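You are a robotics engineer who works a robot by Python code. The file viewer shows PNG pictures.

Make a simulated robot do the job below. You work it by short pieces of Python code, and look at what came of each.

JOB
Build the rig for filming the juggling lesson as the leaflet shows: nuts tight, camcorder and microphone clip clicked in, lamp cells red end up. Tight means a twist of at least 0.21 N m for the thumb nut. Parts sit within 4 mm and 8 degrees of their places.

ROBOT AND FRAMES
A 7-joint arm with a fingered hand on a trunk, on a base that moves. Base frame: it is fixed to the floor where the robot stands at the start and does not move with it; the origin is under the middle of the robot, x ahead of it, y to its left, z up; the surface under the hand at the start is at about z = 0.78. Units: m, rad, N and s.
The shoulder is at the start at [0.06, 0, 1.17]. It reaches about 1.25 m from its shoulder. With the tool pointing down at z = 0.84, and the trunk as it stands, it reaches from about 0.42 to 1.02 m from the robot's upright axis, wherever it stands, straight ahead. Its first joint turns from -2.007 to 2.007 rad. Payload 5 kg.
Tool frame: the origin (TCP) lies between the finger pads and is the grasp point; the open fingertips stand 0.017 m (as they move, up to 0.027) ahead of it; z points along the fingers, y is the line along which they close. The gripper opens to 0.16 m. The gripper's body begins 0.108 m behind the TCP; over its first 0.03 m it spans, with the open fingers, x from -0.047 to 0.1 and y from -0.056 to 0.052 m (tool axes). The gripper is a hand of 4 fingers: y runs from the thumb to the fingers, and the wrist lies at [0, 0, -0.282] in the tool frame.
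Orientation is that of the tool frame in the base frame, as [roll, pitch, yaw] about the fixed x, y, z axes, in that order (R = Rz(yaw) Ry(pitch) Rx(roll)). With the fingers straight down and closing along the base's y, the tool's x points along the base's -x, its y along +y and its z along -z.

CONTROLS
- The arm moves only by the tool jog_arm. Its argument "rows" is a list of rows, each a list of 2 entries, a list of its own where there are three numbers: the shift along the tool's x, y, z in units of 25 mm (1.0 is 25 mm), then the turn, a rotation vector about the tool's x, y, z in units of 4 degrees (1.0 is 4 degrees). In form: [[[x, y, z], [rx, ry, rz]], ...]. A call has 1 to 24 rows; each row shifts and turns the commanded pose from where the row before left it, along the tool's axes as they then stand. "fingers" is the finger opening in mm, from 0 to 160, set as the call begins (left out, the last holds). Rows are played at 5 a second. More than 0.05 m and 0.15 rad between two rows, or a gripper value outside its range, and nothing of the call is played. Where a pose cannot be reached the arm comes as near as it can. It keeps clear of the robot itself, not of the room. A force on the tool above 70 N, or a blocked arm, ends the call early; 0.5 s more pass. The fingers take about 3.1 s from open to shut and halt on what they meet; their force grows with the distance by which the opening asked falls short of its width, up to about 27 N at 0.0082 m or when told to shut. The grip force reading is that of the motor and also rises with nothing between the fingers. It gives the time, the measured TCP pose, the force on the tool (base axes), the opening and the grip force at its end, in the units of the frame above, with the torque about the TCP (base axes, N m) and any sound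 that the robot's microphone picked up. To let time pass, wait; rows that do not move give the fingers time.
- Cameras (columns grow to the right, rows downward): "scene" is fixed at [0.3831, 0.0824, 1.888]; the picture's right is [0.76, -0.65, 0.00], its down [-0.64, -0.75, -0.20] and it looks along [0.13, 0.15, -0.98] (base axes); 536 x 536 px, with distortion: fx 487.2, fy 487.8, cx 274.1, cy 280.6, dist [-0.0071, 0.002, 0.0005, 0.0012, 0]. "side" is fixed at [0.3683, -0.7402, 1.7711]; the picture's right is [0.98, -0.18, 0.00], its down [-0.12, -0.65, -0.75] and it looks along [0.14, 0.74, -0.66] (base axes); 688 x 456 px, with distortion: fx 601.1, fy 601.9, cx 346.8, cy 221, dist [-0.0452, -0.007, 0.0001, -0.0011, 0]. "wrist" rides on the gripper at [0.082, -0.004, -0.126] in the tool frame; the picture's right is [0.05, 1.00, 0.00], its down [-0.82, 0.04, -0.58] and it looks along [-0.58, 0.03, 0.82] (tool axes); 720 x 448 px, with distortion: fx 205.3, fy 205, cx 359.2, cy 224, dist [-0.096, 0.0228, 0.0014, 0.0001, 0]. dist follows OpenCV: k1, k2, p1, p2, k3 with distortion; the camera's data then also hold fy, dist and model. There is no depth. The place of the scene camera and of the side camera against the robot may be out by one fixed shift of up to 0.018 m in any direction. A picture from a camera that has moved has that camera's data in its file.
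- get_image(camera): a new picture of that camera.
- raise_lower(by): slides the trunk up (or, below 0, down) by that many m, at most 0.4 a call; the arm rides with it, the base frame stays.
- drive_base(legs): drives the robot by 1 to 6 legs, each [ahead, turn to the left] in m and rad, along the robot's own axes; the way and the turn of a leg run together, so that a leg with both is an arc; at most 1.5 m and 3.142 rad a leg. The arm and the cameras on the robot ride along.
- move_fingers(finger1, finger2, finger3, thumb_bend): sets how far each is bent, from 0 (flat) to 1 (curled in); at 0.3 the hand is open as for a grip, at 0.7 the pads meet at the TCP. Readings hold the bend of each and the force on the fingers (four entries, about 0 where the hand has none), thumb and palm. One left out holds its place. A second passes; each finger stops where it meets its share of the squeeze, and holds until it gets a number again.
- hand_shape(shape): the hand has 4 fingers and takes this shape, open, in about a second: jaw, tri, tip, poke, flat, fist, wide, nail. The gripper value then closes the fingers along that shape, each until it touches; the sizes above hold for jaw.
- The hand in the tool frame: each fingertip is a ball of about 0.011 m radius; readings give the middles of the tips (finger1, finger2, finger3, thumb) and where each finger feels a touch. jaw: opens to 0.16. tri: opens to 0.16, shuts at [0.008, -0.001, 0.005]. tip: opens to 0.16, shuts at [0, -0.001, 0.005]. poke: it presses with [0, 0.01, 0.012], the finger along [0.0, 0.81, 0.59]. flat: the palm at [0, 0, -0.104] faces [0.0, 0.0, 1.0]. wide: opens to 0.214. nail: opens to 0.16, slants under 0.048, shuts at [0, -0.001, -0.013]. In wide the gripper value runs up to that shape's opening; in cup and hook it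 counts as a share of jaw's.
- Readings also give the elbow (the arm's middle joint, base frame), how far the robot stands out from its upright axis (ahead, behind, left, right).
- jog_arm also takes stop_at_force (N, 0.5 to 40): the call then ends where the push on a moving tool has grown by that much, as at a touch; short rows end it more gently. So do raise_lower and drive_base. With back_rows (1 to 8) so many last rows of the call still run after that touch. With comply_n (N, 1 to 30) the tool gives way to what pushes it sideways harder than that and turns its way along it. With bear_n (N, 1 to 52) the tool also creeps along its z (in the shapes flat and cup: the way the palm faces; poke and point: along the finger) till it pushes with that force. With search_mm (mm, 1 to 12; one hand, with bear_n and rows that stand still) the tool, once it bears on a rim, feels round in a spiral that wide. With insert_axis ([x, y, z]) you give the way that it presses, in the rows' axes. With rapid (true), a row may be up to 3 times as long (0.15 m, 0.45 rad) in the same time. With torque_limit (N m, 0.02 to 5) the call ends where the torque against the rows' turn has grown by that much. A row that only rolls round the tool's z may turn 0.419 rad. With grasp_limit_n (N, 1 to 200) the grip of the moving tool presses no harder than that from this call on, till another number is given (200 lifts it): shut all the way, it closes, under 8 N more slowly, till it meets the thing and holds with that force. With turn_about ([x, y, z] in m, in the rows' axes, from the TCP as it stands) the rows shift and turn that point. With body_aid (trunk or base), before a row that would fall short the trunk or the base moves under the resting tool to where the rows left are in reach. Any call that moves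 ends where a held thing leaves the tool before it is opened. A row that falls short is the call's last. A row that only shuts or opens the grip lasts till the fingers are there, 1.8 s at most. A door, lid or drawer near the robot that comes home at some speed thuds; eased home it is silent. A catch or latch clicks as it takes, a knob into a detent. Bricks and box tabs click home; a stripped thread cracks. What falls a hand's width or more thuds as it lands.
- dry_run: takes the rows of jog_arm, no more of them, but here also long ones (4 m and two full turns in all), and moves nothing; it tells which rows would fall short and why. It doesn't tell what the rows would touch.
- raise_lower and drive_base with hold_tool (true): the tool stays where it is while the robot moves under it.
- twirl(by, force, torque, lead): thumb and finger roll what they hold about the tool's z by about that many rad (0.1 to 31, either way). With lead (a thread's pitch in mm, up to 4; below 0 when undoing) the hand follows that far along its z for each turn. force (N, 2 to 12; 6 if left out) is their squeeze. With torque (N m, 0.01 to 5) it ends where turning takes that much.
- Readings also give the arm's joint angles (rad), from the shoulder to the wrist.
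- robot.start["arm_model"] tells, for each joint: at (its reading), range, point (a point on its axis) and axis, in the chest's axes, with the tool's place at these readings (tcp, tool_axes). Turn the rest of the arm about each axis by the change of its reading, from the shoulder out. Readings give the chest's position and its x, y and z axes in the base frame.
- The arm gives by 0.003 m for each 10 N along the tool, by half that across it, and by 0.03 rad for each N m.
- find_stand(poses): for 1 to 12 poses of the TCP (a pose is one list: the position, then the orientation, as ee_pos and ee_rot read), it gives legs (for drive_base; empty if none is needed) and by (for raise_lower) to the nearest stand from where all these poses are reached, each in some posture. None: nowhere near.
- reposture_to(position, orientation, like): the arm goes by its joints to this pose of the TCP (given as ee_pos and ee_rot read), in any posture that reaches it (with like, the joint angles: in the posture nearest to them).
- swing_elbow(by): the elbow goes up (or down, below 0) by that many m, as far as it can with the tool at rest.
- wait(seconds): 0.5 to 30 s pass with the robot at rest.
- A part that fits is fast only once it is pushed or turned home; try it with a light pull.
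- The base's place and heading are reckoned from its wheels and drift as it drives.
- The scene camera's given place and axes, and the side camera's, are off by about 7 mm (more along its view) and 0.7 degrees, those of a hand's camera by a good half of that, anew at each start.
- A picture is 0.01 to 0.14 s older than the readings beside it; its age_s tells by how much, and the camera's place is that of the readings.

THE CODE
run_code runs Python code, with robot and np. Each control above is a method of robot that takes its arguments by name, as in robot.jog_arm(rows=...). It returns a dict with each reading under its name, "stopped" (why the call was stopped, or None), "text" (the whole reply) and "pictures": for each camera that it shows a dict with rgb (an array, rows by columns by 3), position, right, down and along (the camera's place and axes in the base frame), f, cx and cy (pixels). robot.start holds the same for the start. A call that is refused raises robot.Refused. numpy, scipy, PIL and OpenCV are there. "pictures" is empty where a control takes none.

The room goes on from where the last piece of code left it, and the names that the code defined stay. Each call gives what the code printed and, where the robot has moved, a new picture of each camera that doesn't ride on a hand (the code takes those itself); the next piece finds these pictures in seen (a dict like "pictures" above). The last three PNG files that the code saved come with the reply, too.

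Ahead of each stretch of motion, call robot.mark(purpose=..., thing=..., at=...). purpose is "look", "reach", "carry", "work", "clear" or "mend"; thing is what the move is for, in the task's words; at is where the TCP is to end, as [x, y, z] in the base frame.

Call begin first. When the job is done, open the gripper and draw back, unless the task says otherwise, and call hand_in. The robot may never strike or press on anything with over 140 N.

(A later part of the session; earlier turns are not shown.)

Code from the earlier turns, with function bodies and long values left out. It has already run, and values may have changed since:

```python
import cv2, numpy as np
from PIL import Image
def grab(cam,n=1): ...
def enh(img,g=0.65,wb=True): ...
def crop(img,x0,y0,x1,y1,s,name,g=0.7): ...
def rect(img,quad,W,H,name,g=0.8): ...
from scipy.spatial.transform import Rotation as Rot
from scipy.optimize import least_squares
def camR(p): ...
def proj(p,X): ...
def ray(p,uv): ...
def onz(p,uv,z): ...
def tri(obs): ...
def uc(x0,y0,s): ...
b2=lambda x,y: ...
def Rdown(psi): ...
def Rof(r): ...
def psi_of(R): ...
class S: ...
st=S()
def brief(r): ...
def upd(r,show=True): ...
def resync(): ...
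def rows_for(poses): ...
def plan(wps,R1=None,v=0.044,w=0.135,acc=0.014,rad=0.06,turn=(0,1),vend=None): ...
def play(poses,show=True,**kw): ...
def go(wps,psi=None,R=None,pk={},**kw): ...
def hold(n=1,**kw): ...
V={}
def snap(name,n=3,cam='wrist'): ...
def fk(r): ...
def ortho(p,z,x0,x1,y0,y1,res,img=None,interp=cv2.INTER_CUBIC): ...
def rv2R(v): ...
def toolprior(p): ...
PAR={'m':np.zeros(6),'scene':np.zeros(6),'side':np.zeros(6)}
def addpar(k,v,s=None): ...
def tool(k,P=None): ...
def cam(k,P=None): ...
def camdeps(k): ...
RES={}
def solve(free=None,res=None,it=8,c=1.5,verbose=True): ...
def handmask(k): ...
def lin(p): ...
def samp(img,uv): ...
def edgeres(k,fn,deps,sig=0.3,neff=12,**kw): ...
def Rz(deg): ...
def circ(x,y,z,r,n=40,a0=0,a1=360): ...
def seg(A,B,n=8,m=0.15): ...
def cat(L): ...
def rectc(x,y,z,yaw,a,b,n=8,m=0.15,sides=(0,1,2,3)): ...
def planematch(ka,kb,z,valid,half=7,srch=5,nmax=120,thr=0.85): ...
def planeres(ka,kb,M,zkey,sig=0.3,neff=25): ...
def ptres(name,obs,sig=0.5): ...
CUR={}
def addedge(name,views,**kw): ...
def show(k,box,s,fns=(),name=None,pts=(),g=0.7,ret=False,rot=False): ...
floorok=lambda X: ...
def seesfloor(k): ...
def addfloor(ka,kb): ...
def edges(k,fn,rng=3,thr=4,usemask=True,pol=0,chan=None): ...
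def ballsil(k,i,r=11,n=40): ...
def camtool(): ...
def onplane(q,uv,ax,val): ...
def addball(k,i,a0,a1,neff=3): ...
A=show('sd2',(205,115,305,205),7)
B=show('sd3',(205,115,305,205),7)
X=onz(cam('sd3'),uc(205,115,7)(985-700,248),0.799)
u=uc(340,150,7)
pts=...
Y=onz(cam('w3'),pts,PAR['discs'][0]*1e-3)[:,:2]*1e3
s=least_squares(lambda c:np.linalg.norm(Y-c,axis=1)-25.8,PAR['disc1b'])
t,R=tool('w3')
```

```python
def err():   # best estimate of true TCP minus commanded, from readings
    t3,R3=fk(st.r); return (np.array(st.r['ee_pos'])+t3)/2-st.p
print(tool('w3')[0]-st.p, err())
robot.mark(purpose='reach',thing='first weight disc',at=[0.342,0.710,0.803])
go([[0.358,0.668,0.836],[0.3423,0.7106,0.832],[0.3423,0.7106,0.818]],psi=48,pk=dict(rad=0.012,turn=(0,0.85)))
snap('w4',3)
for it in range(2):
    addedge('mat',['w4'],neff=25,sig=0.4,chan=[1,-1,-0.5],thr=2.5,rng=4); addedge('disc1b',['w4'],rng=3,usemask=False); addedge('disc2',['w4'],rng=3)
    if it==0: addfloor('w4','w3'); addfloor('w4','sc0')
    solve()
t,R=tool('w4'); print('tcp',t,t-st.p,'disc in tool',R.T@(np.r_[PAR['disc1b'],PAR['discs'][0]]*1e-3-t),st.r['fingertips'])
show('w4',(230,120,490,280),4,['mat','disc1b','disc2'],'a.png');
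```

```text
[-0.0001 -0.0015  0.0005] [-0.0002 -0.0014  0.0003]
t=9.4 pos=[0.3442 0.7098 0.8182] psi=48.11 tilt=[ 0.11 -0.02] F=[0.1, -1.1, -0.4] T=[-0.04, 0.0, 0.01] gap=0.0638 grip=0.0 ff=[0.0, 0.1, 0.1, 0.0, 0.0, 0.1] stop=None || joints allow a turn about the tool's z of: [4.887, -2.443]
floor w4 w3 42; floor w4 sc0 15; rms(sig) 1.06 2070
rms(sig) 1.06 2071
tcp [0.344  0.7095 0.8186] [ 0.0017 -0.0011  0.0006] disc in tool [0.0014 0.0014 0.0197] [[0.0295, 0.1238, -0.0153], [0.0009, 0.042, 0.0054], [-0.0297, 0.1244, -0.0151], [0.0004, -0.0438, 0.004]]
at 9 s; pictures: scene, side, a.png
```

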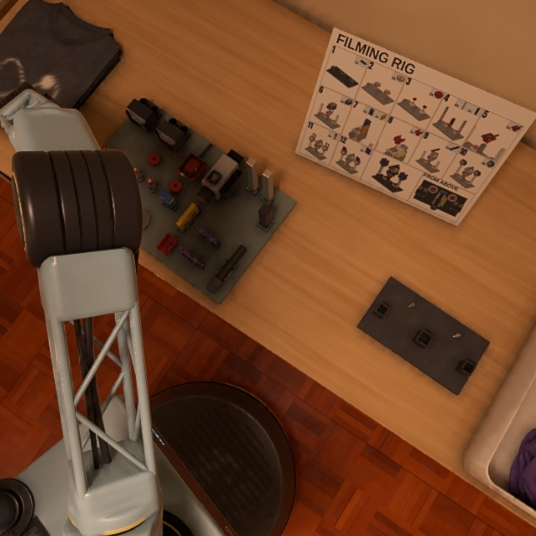

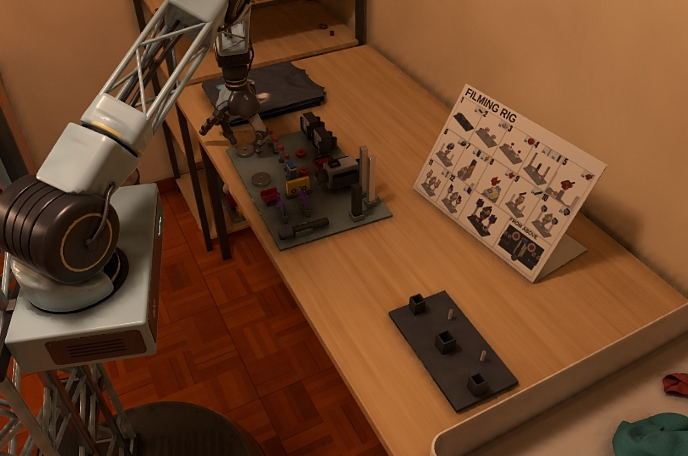

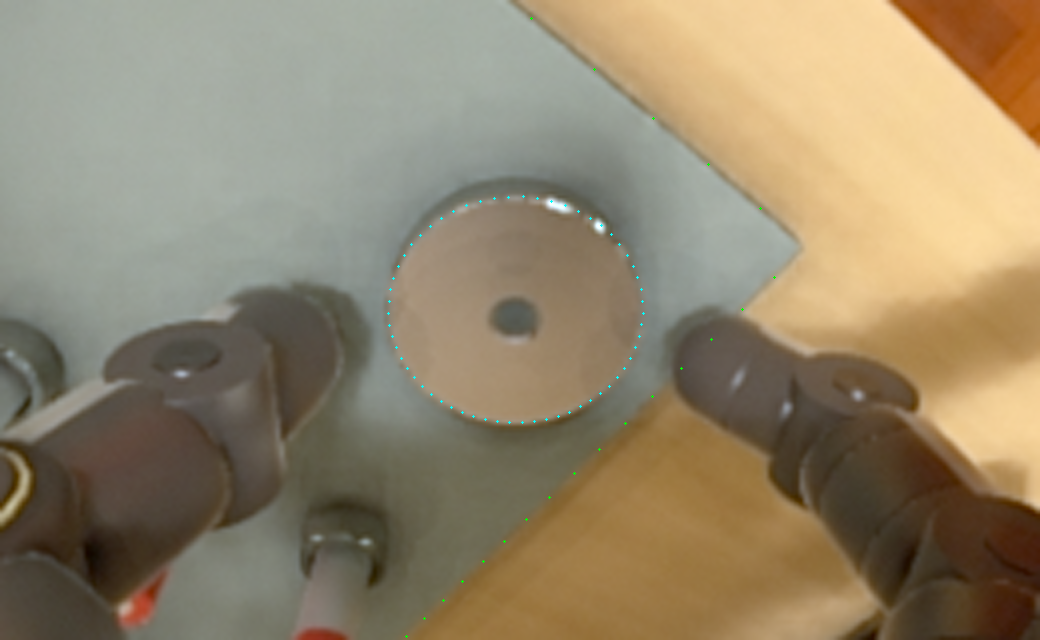

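```python
def line(target,step=0.004):
    target=np.array(target,float); n=max(1,int(np.ceil(np.linalg.norm(target-st.p)/step)))
    return [(st.p+(target-st.p)*(i+1)/n,st.R) for i in range(n)]
p0=st.p.copy(); d=st.R@np.array([0.0013,0.0012,0])
ps=[(p0+d+[0,0,-0.005],st.R),(p0+d+[0,0,-0.010],st.R)]+[(p0+d+[0,0,-z],st.R) for z in(0.013,0.015,0.0165,0.018)]
r=play(ps,stop_at_force=2.5)
print(r['text'])
```

```text
t=10.8 pos=[0.3407 0.7094 0.8076] psi=48.11 tilt=[0.01 0.07] F=[0.4, 0.5, 1.5] T=[0.05, 0.04, -0.01] gap=0.0629 grip=0.0 ff=[0.0, 1.6, 0.1, 0.1, 0.0, 0.0] stop=stopped in row 4: the force on the tool changed by as much as was asked; the commanded pose now lies on the row's line, as far along as the tool got || touch: [-, [-0.0004, 0.0425, 0.0199], -, -] | joints allow a turn about the tool's z of: [4.887, -2.443] | stopped in row 4: the force on the tool changed by as much as was asked; the commanded pose now lies on the row's line, as far along as the tool got
time_s: 10.8
ee_pos: [0.3407, 0.7094, 0.8076]
ee_rot: [3.141, 0.001, -2.302]
contact_force: [0.4, 0.5, 1.5]
wrist_torque: [0.05, 0.04, -0.01]
finger_gap: 0.0629
grip_force: 0.0
shape: tip
bend: [0.02, 0.54, 0.02, 0.54]
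finger forces: [0.0, 1.6, 0.1, 0.1, 0.0, 0.0]
fingertips: [[0.0295, 0.1238, -0.0153], [0.0001, 0.0416, 0.0068], [-0.0297, 0.1244, -0.0151], [0.0004, -0.0438, 0.004]]
touch: [-, [-0.0004, 0.0425, 0.0199], -, -]
joint angles: [-0.853, 1.049, 0.536, 1.482, -0.667, 0.798, -0.766]
elbow: [0.3414, 0.3552, 1.3847]
joints allow a turn about the tool's z of: [4.887, -2.443]
trunk travel left (down, up): [-0.525, 0.465]
robot x, y, heading: [-0.0029, 0.0, 0.002]
stands out: [0.429, 0.31, 0.834, 0.35]
chest position: [0.0002, -0.0001, 1.1702]
chest axes: [[1.0, 0.0, -0.0001], [0.0, 1.0, -0.0004], [0.0001, 0.0004, 1.0]]
stopped in row 4: the force on the tool changed by as much as was asked; the commanded pose now lies on the row's line, as far along as the tool got
at 11 s; pictures: scene, side
```

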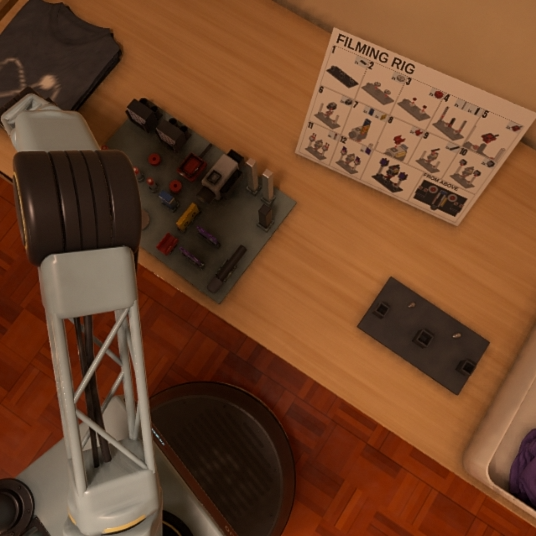

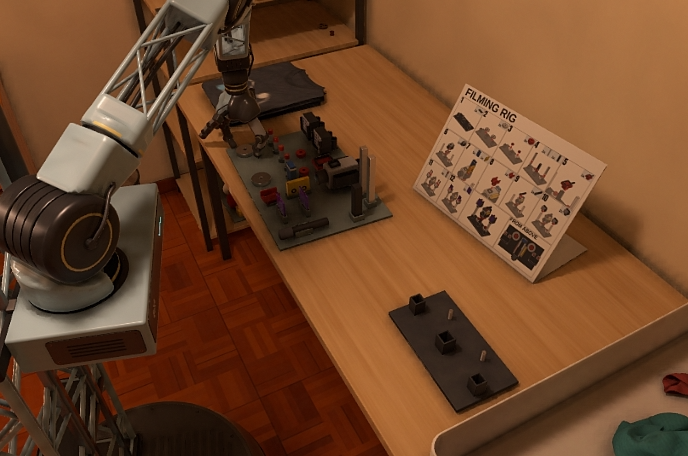

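```python
import re
def meas():
    return (np.array(st.r['ee_pos'])+fk(st.r)[0])/2
def play(poses,show=True,**kw):
    for i in range(0,len(poses),24):
        ch=poses[i:i+24]; prev=(st.p,st.R)
        r=robot.jog_arm(rows=rows_for(ch),**kw); upd(r,show and (i+24>=len(poses) or r['stopped']))
        if r['stopped']:
            m=re.search(r'row (\d+)',r['stopped']); j=min(int(m.group(1))-1,len(ch)-1) if m else len(ch)-1
            a=ch[j-1][0] if j>0 else prev[0]; b=ch[j][0]; L=np.linalg.norm(b-a)
            st.p=a+(b-a)/L*((meas()-a)@(b-a)/L) if L>1e-5 else meas()
            st.R=ch[j][1] if np.linalg.norm(Rot.from_matrix(ch[j][1].T@Rof(r)).as_rotvec())<0.012 else Rof(r)
            return r
        st.p,st.R=ch[-1]
        if 'bear_n' in kw or 'comply_n' in kw: st.p=meas()
    return r
def brief(r):
    R=Rof(r); s=f"t={r['time_s']} pos={np.array(r['ee_pos'])} psi={psi_of(R):.2f} tilt={np.round(np.degrees(R[:2,2]),2)} F={r['contact_force']} T={r['wrist_torque']} gap={r['finger_gap']} grip={r['grip_force']} ff={r['finger forces']}"
    known=set(robot.start.keys())|{"joints allow a turn about the tool's z of"}
    ex=[l for l in r['text'].split('\n') if l.split(':')[0] not in known]
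    return s+(' || '+' | '.join(ex) if ex else '')
st.p=np.r_[(p0+d)[:2],0.8077]
r=hold(1,fingers=0,grasp_limit_n=14); print(r['fingertips'])
snap('w5',3)
addpar('disc1c',PAR['disc1b']); CUR['disc1c']=(lambda P:circ(*P['disc1c'],*P['discs'],n=60),['disc1c','discs'])
for it in range(2):
    addedge('mat',['w5'],neff=25,sig=0.4,chan=[1,-1,-0.5],thr=2.5,rng=4); addedge('disc1c',['w5'],rng=3,usemask=True); addedge('disc2',['w5'],rng=3)
    if it==0: addfloor('w5','w4')
    solve()
t,R=tool('w5'); print('tcp',t,t-st.p,'disc in tool',R.T@(np.r_[PAR['disc1c'],PAR['discs'][0]]*1e-3-t),PAR['disc1b'],PAR['disc1c'])
show('w5',(270,150,450,280),6,['mat','disc1c'],'a.png');
```

```text
t=12.5 pos=[0.3407 0.7089 0.8072] psi=48.11 tilt=[ 0.11 -0.02] F=[0.5, -0.8, 0.2] T=[-0.01, -0.02, 0.02] gap=0.0465 grip=13.7 ff=[0.0, 11.7, 0.0, 0.0, 11.9, 0.0] || mean force: [-0.26, 0.36, 1.35] | touch: [-, [-0.0008, 0.0252, 0.0071], -, [0.0018, -0.0255, 0.0073]]
[[0.0292, 0.111, -0.0037], [-0.0003, 0.0326, 0.0059], [-0.0298, 0.1108, -0.004], [-0.0004, -0.035, 0.0036]]
floor w5 w4 67; rms(sig) 1.05 2322
rms(sig) 1.05 2320
tcp [0.3413 0.7088 0.8066] [ 0.0008 -0.0017 -0.0011] disc in tool [-0.0008 -0.0001  0.0074] [341.7902 709.2671] [341.9244 709.2604]
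at 13 s; pictures: scene, side, a.png
```

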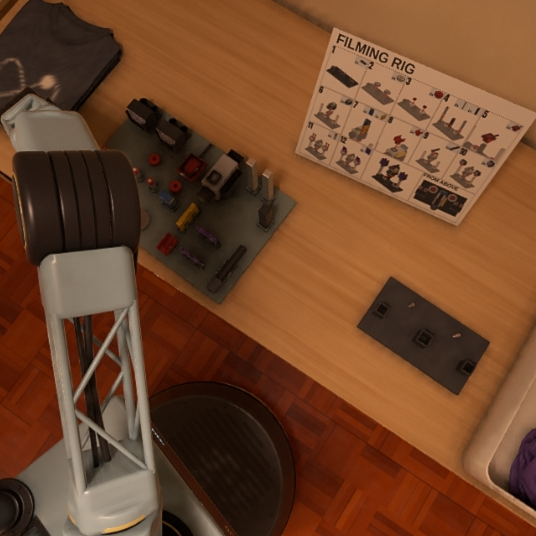

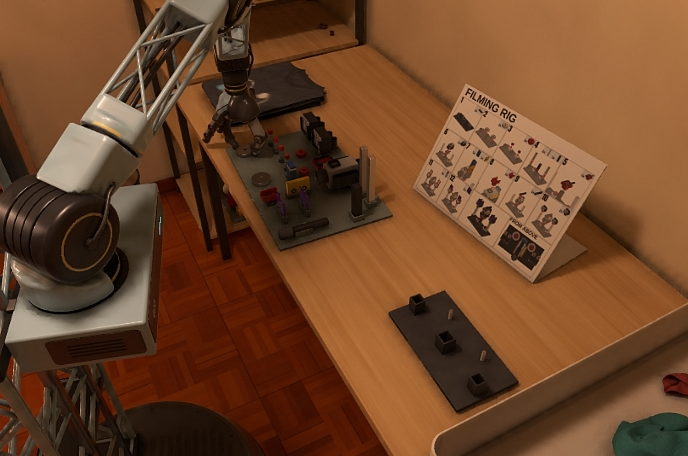

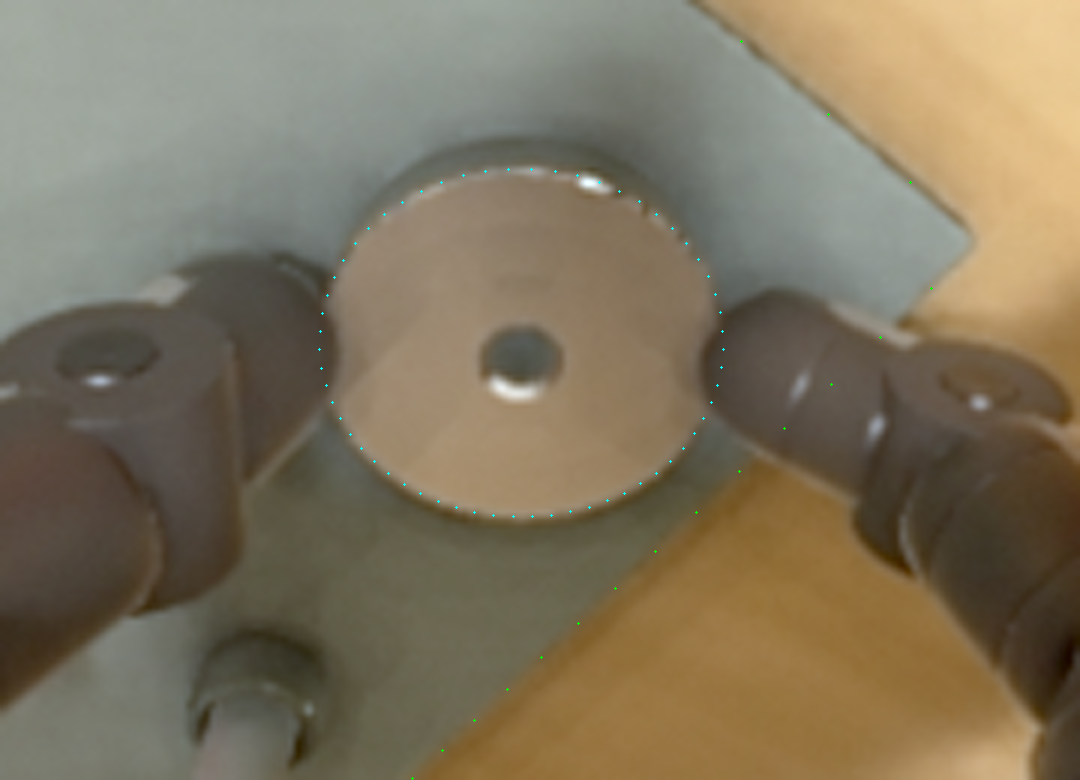

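```python
robot.mark(purpose='carry',thing='first weight disc',at=[0.7495,-0.099,0.812])
p0=st.p.copy()
r=play([(p0+[0,0,z],st.R) for z in(0.003,0.008,0.016,0.026)])
if not r['stopped'] and r['finger_gap']>0.04:
    r=go([[0.342,0.70,0.925],[0.47,0.33,0.93],[0.70,-0.05,0.925],[0.735,-0.092,0.885]],psi=15,pk=dict(rad=0.08,acc=0.011))
    print(r['fingertips'],r['joint angles'])
    snap('w6',4)
    show('w6',(150,40,600,340),3,['plate'],'a.png');
```

```text
t=13.8 pos=[0.3413 0.7089 0.8326] psi=48.11 tilt=[0.01 0.07] F=[-0.3, -0.5, -2.0] T=[0.0, -0.01, -0.02] gap=0.0354 grip=13.7 ff=[0.0, 10.0, 0.0, 0.0, 11.6, 0.0] || touch: [-, [-0.0013, 0.0164, 0.0069], -, [0.0035, -0.0322, 0.0181]]
at 14 s; pictures: scene, side
```

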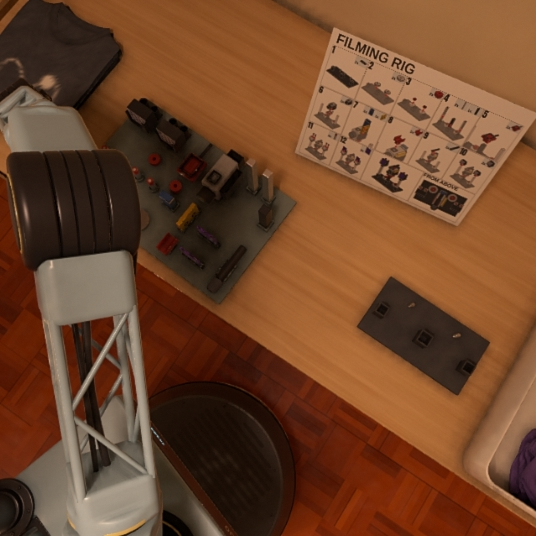

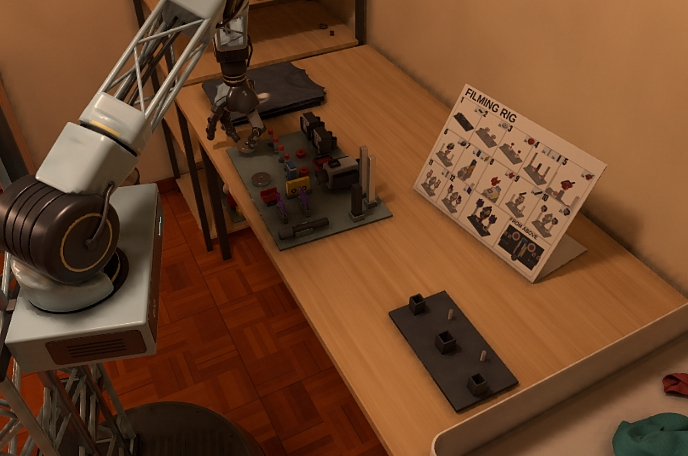

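```python
snap('w6',3); snap('sd6',4,'side'); print(st.r['fingertips'])
A=show('w6',(270,130,450,280),5); B=show('sd6',(205,100,295,194),8)
Image.fromarray(np.hstack([A,B[:750]])).save('a.png')
```

```text
[[0.0301, 0.0956, 0.0035], [0.0, 0.0244, 0.0051], [-0.03, 0.0942, 0.0035], [0.0005, -0.0296, 0.0034]]
at 14 s; pictures: a.png
```

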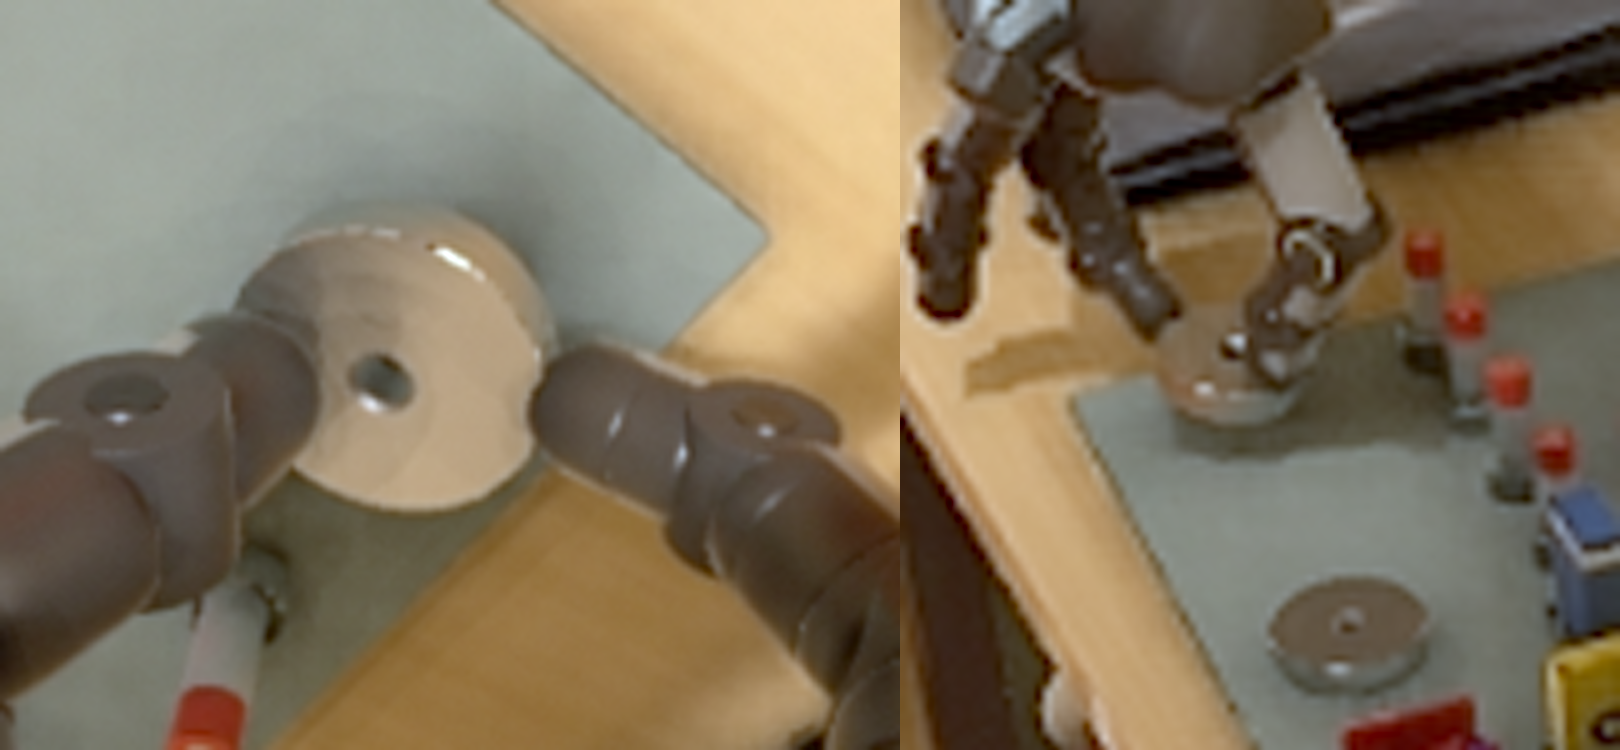

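```python
robot.mark(purpose='mend',thing='first weight disc, tilted in the pinch',at=[0.342,0.710,0.812])
r=play(line(st.p+[0,0,-0.024],0.004),stop_at_force=6)
print(r['fingertips'])
r=hold(2,fingers=64); print(r['fingertips'])
snap('w7',3)
show('w7',(270,130,450,280),5,['disc1c'],'a.png');
```

```text
t=15.8 pos=[0.3421 0.7105 0.815 ] psi=48.11 tilt=[ 0.11 -0.02] F=[-0.3, 0.3, -0.5] T=[0.03, -0.04, 0.01] gap=0.0354 grip=14.1 ff=[0.0, 11.1, 0.1, 0.1, 14.3, 0.0] || touch: [-, [-0.0007, 0.0163, 0.0073], -, [0.0044, -0.032, 0.0171]] | stopped in row 7: the force on the tool changed by as much as was asked; the commanded pose now lies on the row's line, as far along as the tool got
[[0.0301, 0.0956, 0.0035], [0.0001, 0.0242, 0.0049], [-0.03, 0.0942, 0.0035], [0.0002, -0.0285, 0.0031]]
t=17.7 pos=[0.3421 0.7105 0.8154] psi=48.11 tilt=[ 0.11 -0.02] F=[0.1, -0.1, -0.3] T=[0.02, -0.05, 0.0] gap=0.0642 grip=0.1 ff=[0.0, 0.0, 0.0, 0.1, 0.0, 0.1] || mean force: [-0.32, 0.04, -0.13]
[[0.0299, 0.124, -0.0134], [0.0002, 0.0426, 0.0061], [-0.03, 0.1241, -0.0153], [0.0002, -0.045, 0.0044]]
at 18 s; pictures: scene, side, a.png
```

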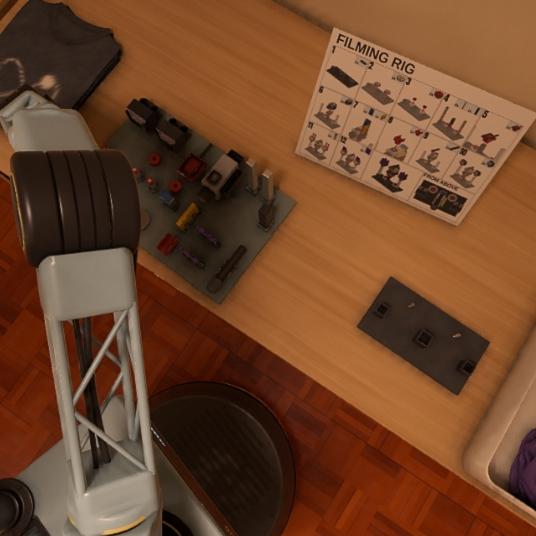

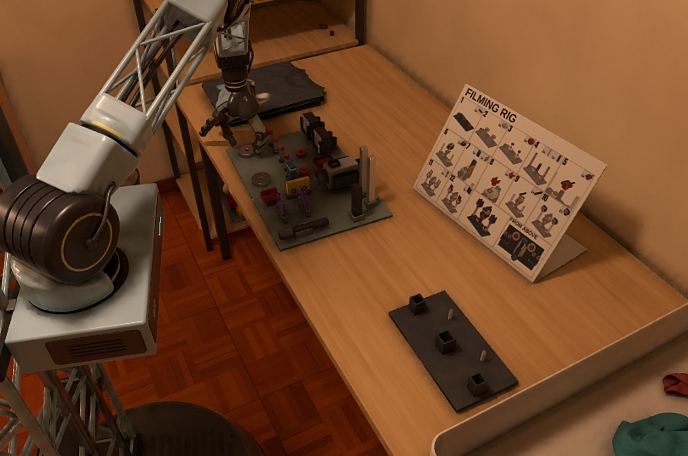

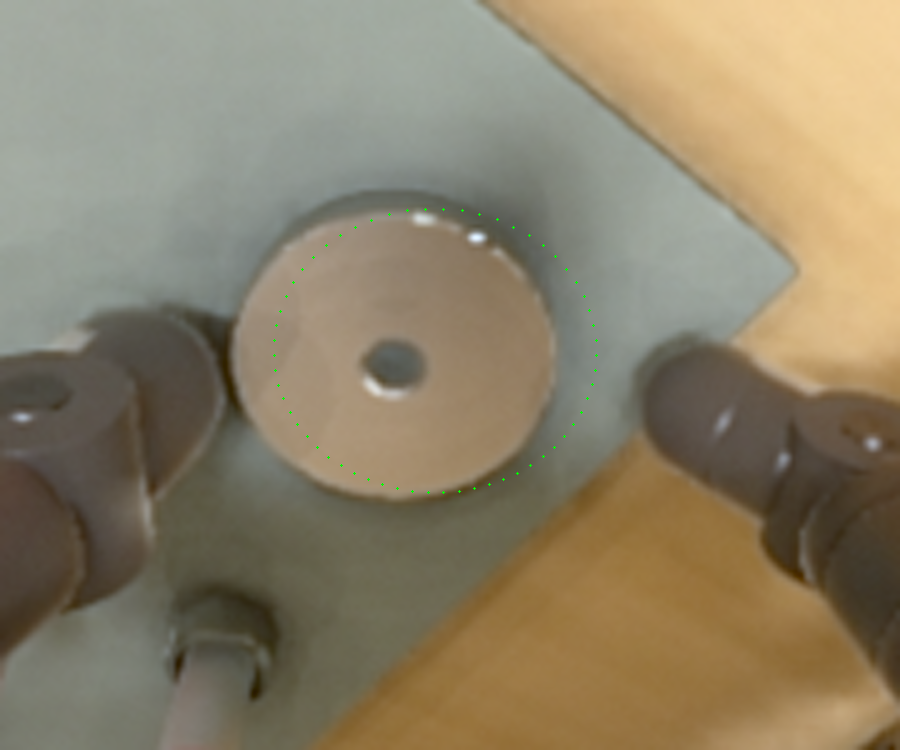

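```python
addpar('disc1d',PAR['disc1c']+np.array([5,-4.5])); CUR['disc1d']=(lambda P:circ(*P['disc1d'],*P['discs'],n=60),['disc1d','discs'])
for it in range(3):
    addedge('mat',['w7'],neff=25,sig=0.4,chan=[1,-1,-0.5],thr=2.5,rng=4); addedge('disc1d',['w7'],rng=4)
    solve(free=['disc1d','v_w7'],verbose=False)
print(PAR['disc1d'])
c=PAR['disc1d']*1e-3
go([[st.p[0],st.p[1],0.835],[c[0],c[1],0.865]],pk=dict(rad=0.01))
r=upd(robot.hand_shape(shape='nail')); print(r['fingertips'])
r=go([[c[0],c[1],0.835]],fingers=62); print(r['fingertips'],r['bend'])
snap('w8',3)
show('w8',(200,120,560,340),4,['disc1d'],'a.png');
```

```text
[347.2172 705.6802]
t=18.7 pos=[0.3466 0.7039 0.8656] psi=48.11 tilt=[0.09 0.15] F=[-0.2, -0.6, -0.2] T=[0.01, 0.0, -0.03] gap=0.0642 grip=0.1 ff=[0.0, 0.1, 0.0, 0.1, 0.1, 0.0]
t=19.6 pos=[0.3465 0.7041 0.8651] psi=48.11 tilt=[ 0.11 -0.02] F=[0.8, -0.3, 0.4] T=[0.0, -0.03, -0.02] gap=0.1597 grip=0.1 ff=[0.0, 0.0, 0.0, 0.0, 0.0, 0.0]
[[0.0298, 0.1245, -0.0151], [-0.0004, 0.0885, 0.0076], [-0.03, 0.1241, -0.0153], [-0.0003, -0.0902, 0.0046]]
t=20.7 pos=[0.3467 0.704  0.8348] psi=48.11 tilt=[ 0.11 -0.02] F=[-0.2, 0.8, 0.0] T=[0.04, -0.01, -0.03] gap=0.1151 grip=0.0 ff=[0.1, 0.1, 0.0, 0.0, 0.1, 0.1]
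[[0.0298, 0.1245, -0.0151], [-0.0003, 0.0628, 0.0061], [-0.03, 0.1241, -0.0153], [0.0002, -0.0724, 0.0035]] [0.02, 0.44, 0.02, 0.39]
at 21 s; pictures: scene, side, a.png
```

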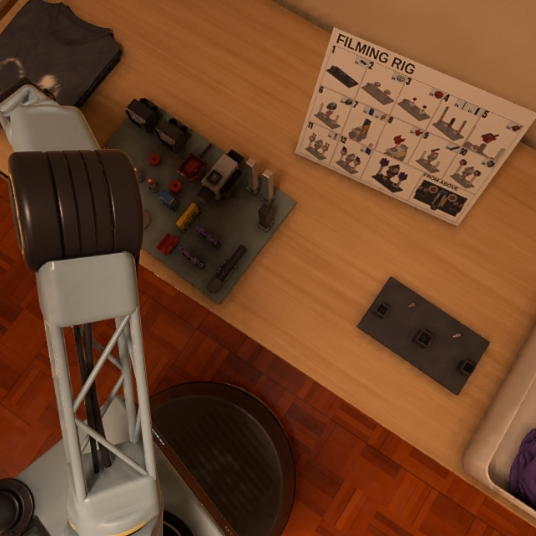

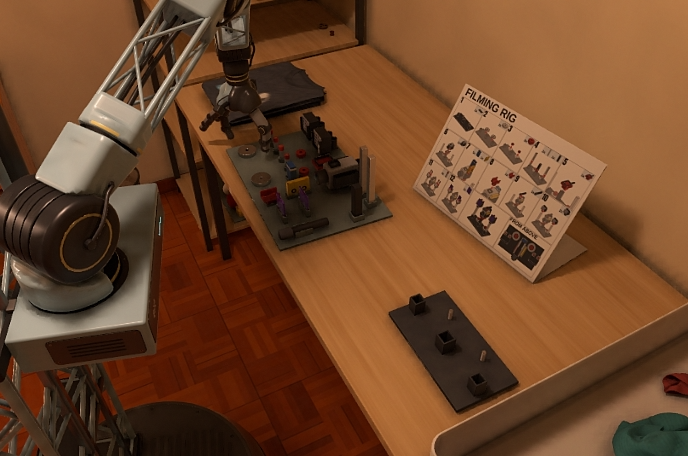

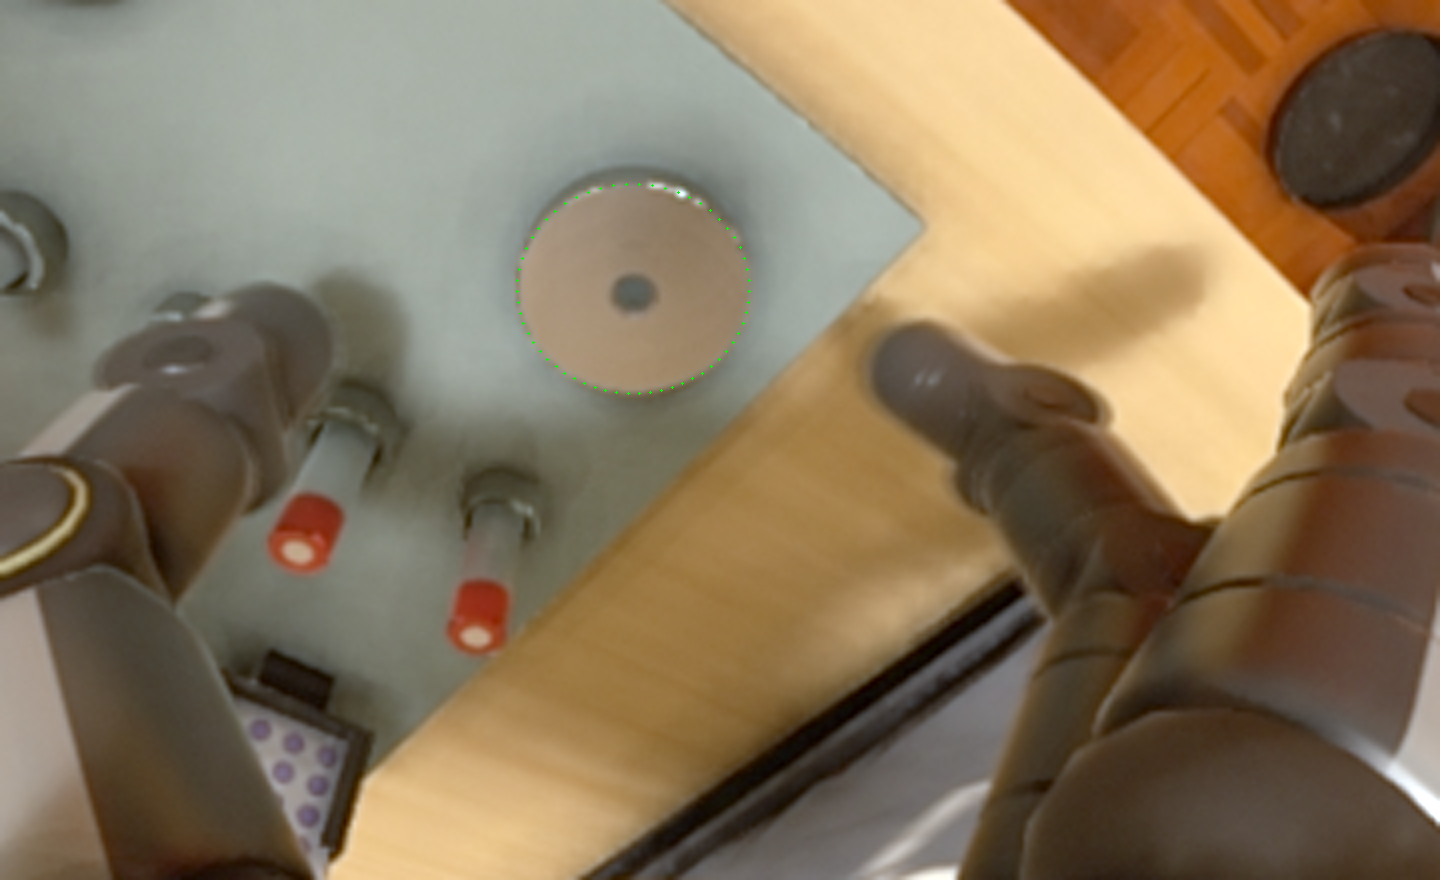

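```python
r=hold(1,fingers=62); print(r['fingertips'],r['bend'])
snap('w8',3)
A=show('w8',(200,120,560,340),4,['disc1d',ballsil('w8',1,10.5),ballsil('w8',3,12.3)],'a.png');
```

```text
t=22.4 pos=[0.3467 0.7041 0.8351] psi=48.11 tilt=[ 0.11 -0.02] F=[-0.8, 0.1, -0.3] T=[-0.06, 0.03, -0.01] gap=0.0625 grip=0.0 ff=[0.0, 0.0, 0.0, 0.0, 0.0, 0.0] || mean force: [0.06, -0.17, 0.26]
[[0.0303, 0.1196, -0.0097], [-0.0011, 0.0389, -0.002], [-0.0303, 0.125, -0.0153], [0.0001, -0.044, -0.0001]] [0.04, 0.57, 0.01, 0.5]
at 22 s; pictures: scene, side, a.png
```

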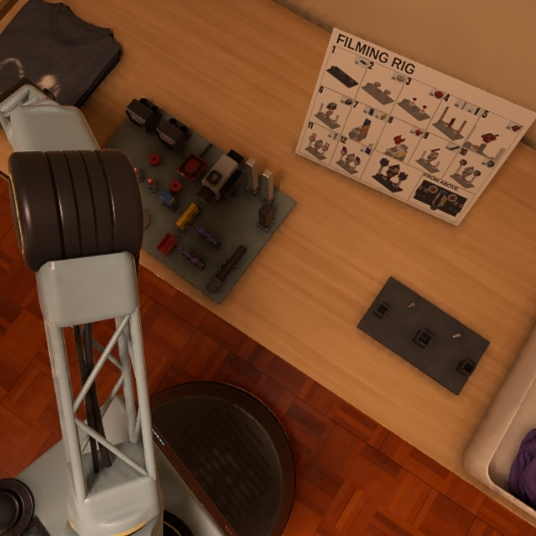

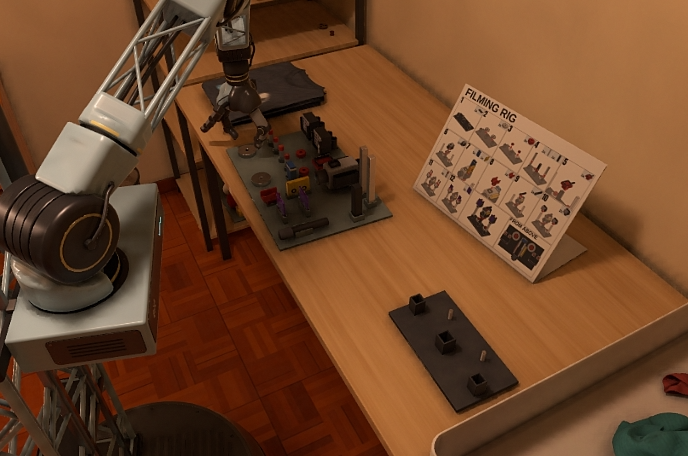

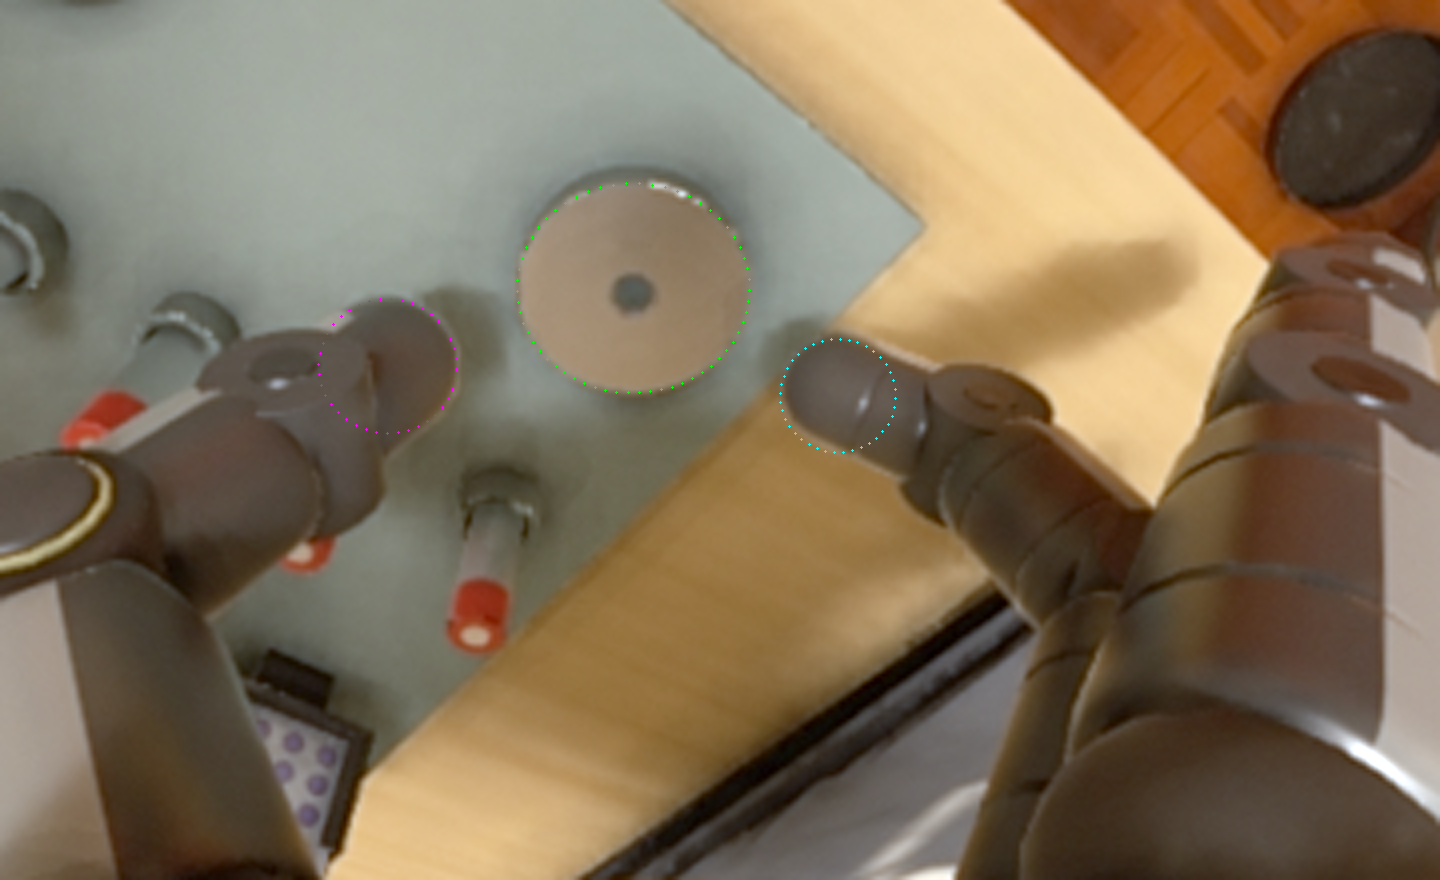

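```python
def locate(k,mat=True,floor=None,free=()):
    for it in range(2):
        if mat: addedge('mat',[k],neff=25,sig=0.4,chan=[1,-1,-0.5],thr=2.5,rng=4)
        for f in free: addedge(f,[k],rng=3)
        if floor and it==0: addfloor(k,floor)
        solve(free=['v_'+k]+list(free),verbose=False)
    return tool(k)
t,R=locate('w8',free=['disc1d']); D=np.r_[PAR['disc1d'],PAR['discs'][0]]*1e-3; dt=R.T@(D-t); print(dt)
tg=st.p+st.R@np.array([dt[0]+0.0003,dt[1]+0.0016,0]); tg[2]=0.809
r=go([tg],fingers=56,pk=dict(acc=0.004)); print(r['fingertips'],r['bend'])
snap('w9',3); t,R=locate('w9',free=['disc1d']); print(t,R.T@(D-t))
A=show('w9',(260,150,460,280),6,['disc1d',ballsil('w9',1,10.5),ballsil('w9',3,12.3)],'a.png');
```

```text
[-0.0016  0.0013  0.0369]
t=23.9 pos=[0.3466 0.7078 0.8095] psi=48.11 tilt=[ 0.11 -0.02] F=[0.3, -1.2, 0.4] T=[-0.01, 0.0, -0.05] gap=0.0558 grip=0.0 ff=[0.0, 0.0, 0.0, 0.0, 0.0, 0.0]
[[0.0292, 0.1247, -0.0151], [0.0, 0.0374, -0.0063], [-0.0303, 0.125, -0.0153], [0.0004, -0.0408, -0.0085]] [0.02, 0.59, 0.01, 0.42]
[0.3461 0.7072 0.8092] [ 0.0003 -0.0019  0.01  ]
at 24 s; pictures: scene, side, a.png
```

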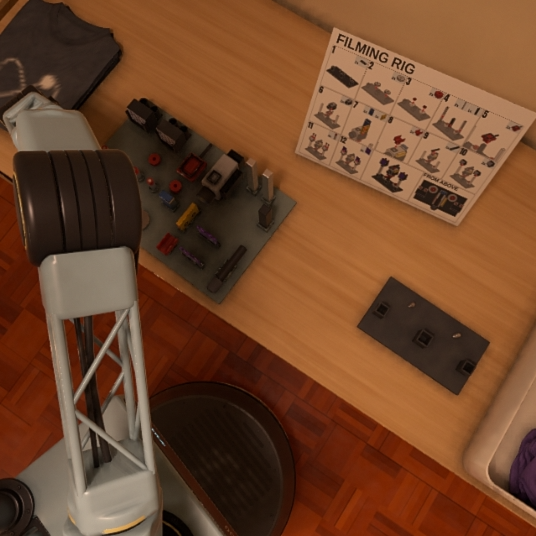

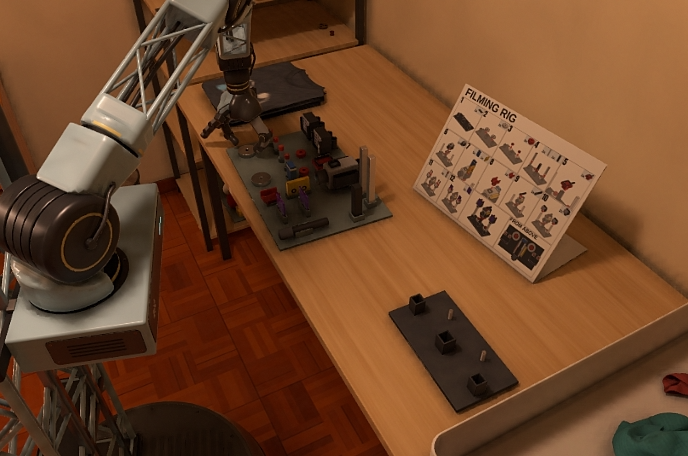

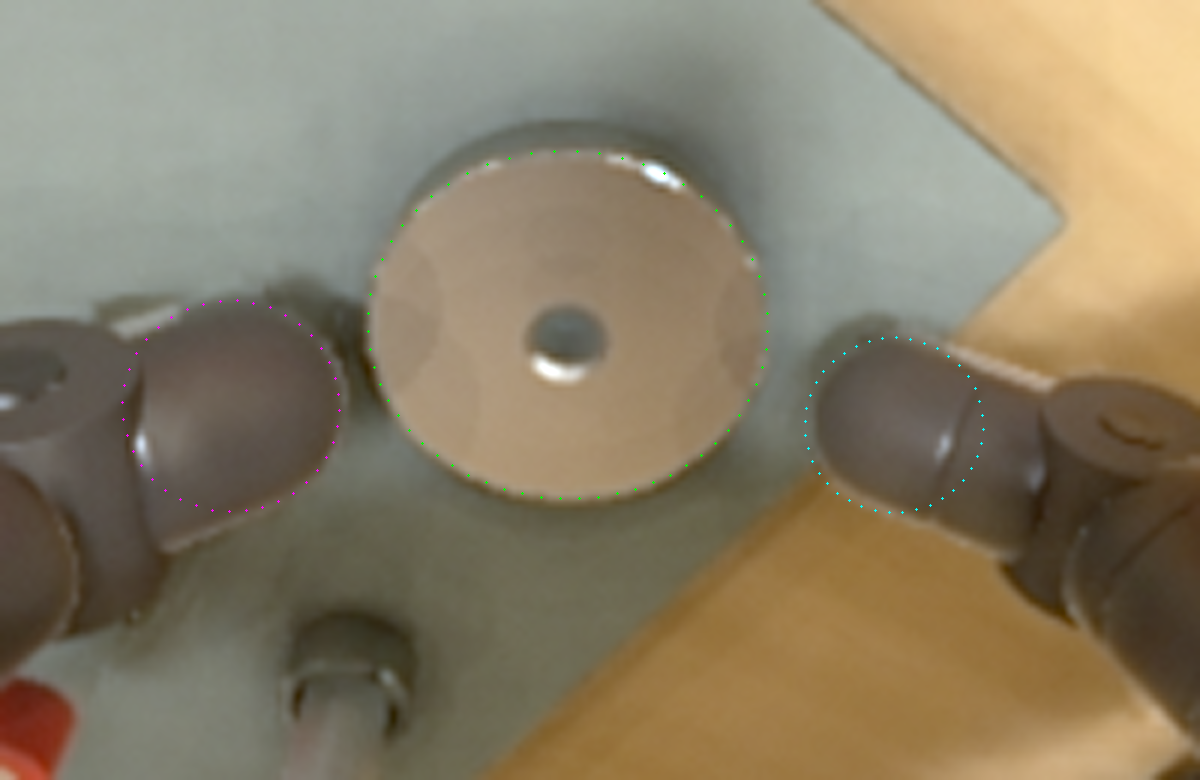

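```python
p0=st.p.copy()
r=play([(p0+[0,0,-z],st.R) for z in(0.005,0.010,0.013,0.015,0.017,0.019)],stop_at_force=3)
print(r['fingertips'])
r=hold(3,bear_n=5); print(r['fingertips'])
```

```text
t=25.6 pos=[0.3467 0.7068 0.7952] psi=48.10 tilt=[ 0.15 -0.06] F=[-0.5, -1.3, 3.2] T=[-0.03, -0.03, 0.0] gap=0.0555 grip=0.0 ff=[0.0, 0.0, 0.0, 0.1, 2.3, 0.0] || touch: [-, -, -, [-0.0002, -0.0379, 0.0072]] | stopped in row 6: the force on the tool changed by as much as was asked; the commanded pose now lies on the row's line, as far along as the tool got
[[0.0292, 0.1247, -0.0151], [0.0, 0.0374, -0.0063], [-0.0303, 0.125, -0.0153], [0.0004, -0.0408, -0.0085]]
t=26.3 pos=[0.3468 0.7075 0.7943] psi=48.11 tilt=[ 0.2  -0.26] F=[0.3, -2.3, 5.1] T=[-0.12, -0.15, -0.02] gap=0.0557 grip=0.0 ff=[0.0, 0.0, 0.0, 0.0, 5.7, 0.0] || mean force: [0.33, -0.57, 3.38] | touch: [-, -, -, [-0.0001, -0.0389, 0.007]]
[[0.0292, 0.1247, -0.0151], [0.0, 0.0374, -0.0063], [-0.0303, 0.125, -0.0153], [0.0004, -0.0408, -0.0085]]
at 26 s; pictures: scene, side
```

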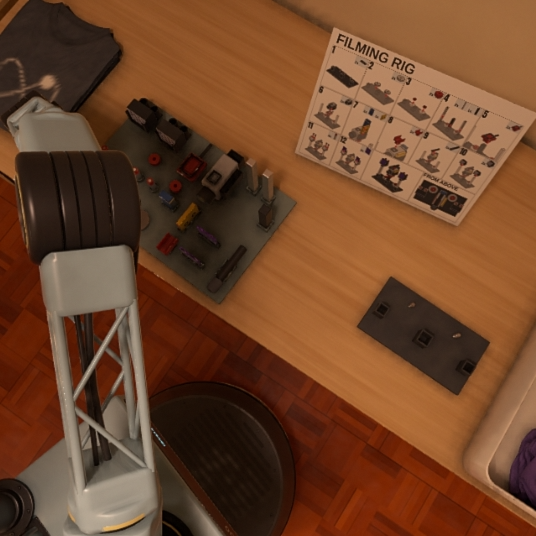

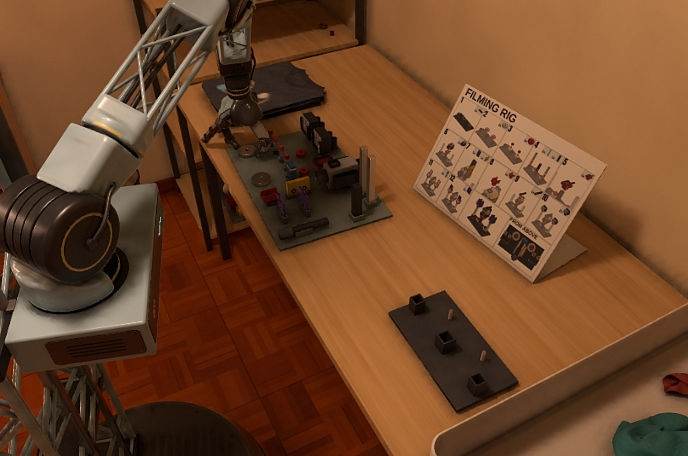

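```python
r=hold(2,fingers=0,grasp_limit_n=10,bear_n=3); print(r['fingertips'])
p0=st.p.copy()
r=play([(p0+[0,0,z],st.R) for z in(0.003,0.008,0.014,0.018,0.018)]); print(r['fingertips'])
snap('w10',3); snap('sd10',3,'side')
A=show('w10',(270,130,450,280),5); B=show('sd10',(205,100,295,194),8)
Image.fromarray(np.hstack([A,B[:750]])).save('a.png')
```

```text
t=28.4 pos=[0.3464 0.7084 0.7923] psi=48.05 tilt=[0.01 0.15] F=[1.3, 1.4, 3.2] T=[0.05, 0.07, 0.01] gap=0.0444 grip=5.2 ff=[0.1, 4.9, 0.0, 0.0, 4.2, 0.0] || mean force: [0.6, 0.56, 3.06] | touch: [-, [-0.0017, 0.0228, -0.0081], -, [0.0004, -0.0278, -0.0084]]
[[0.0298, 0.1117, -0.0044], [0.0004, 0.0302, -0.0111], [-0.0297, 0.1116, -0.0045], [-0.0005, -0.0376, -0.013]]
t=29.8 pos=[0.3461 0.7093 0.8033] psi=48.05 tilt=[-0.02  0.02] F=[1.0, 0.4, 0.4] T=[0.01, 0.02, -0.02] gap=0.0257 grip=9.9 ff=[0.1, 0.0, 0.0, 0.0, 0.0, 0.1] || stopped in row 5: the held thing left the tool; the commanded pose is now the measured one
[[0.0307, 0.101, 0.0008], [0.0004, 0.0162, -0.0149], [-0.0301, 0.101, 0.002], [0.0001, -0.0268, -0.0159]]
at 30 s; pictures: scene, side, a.png
```

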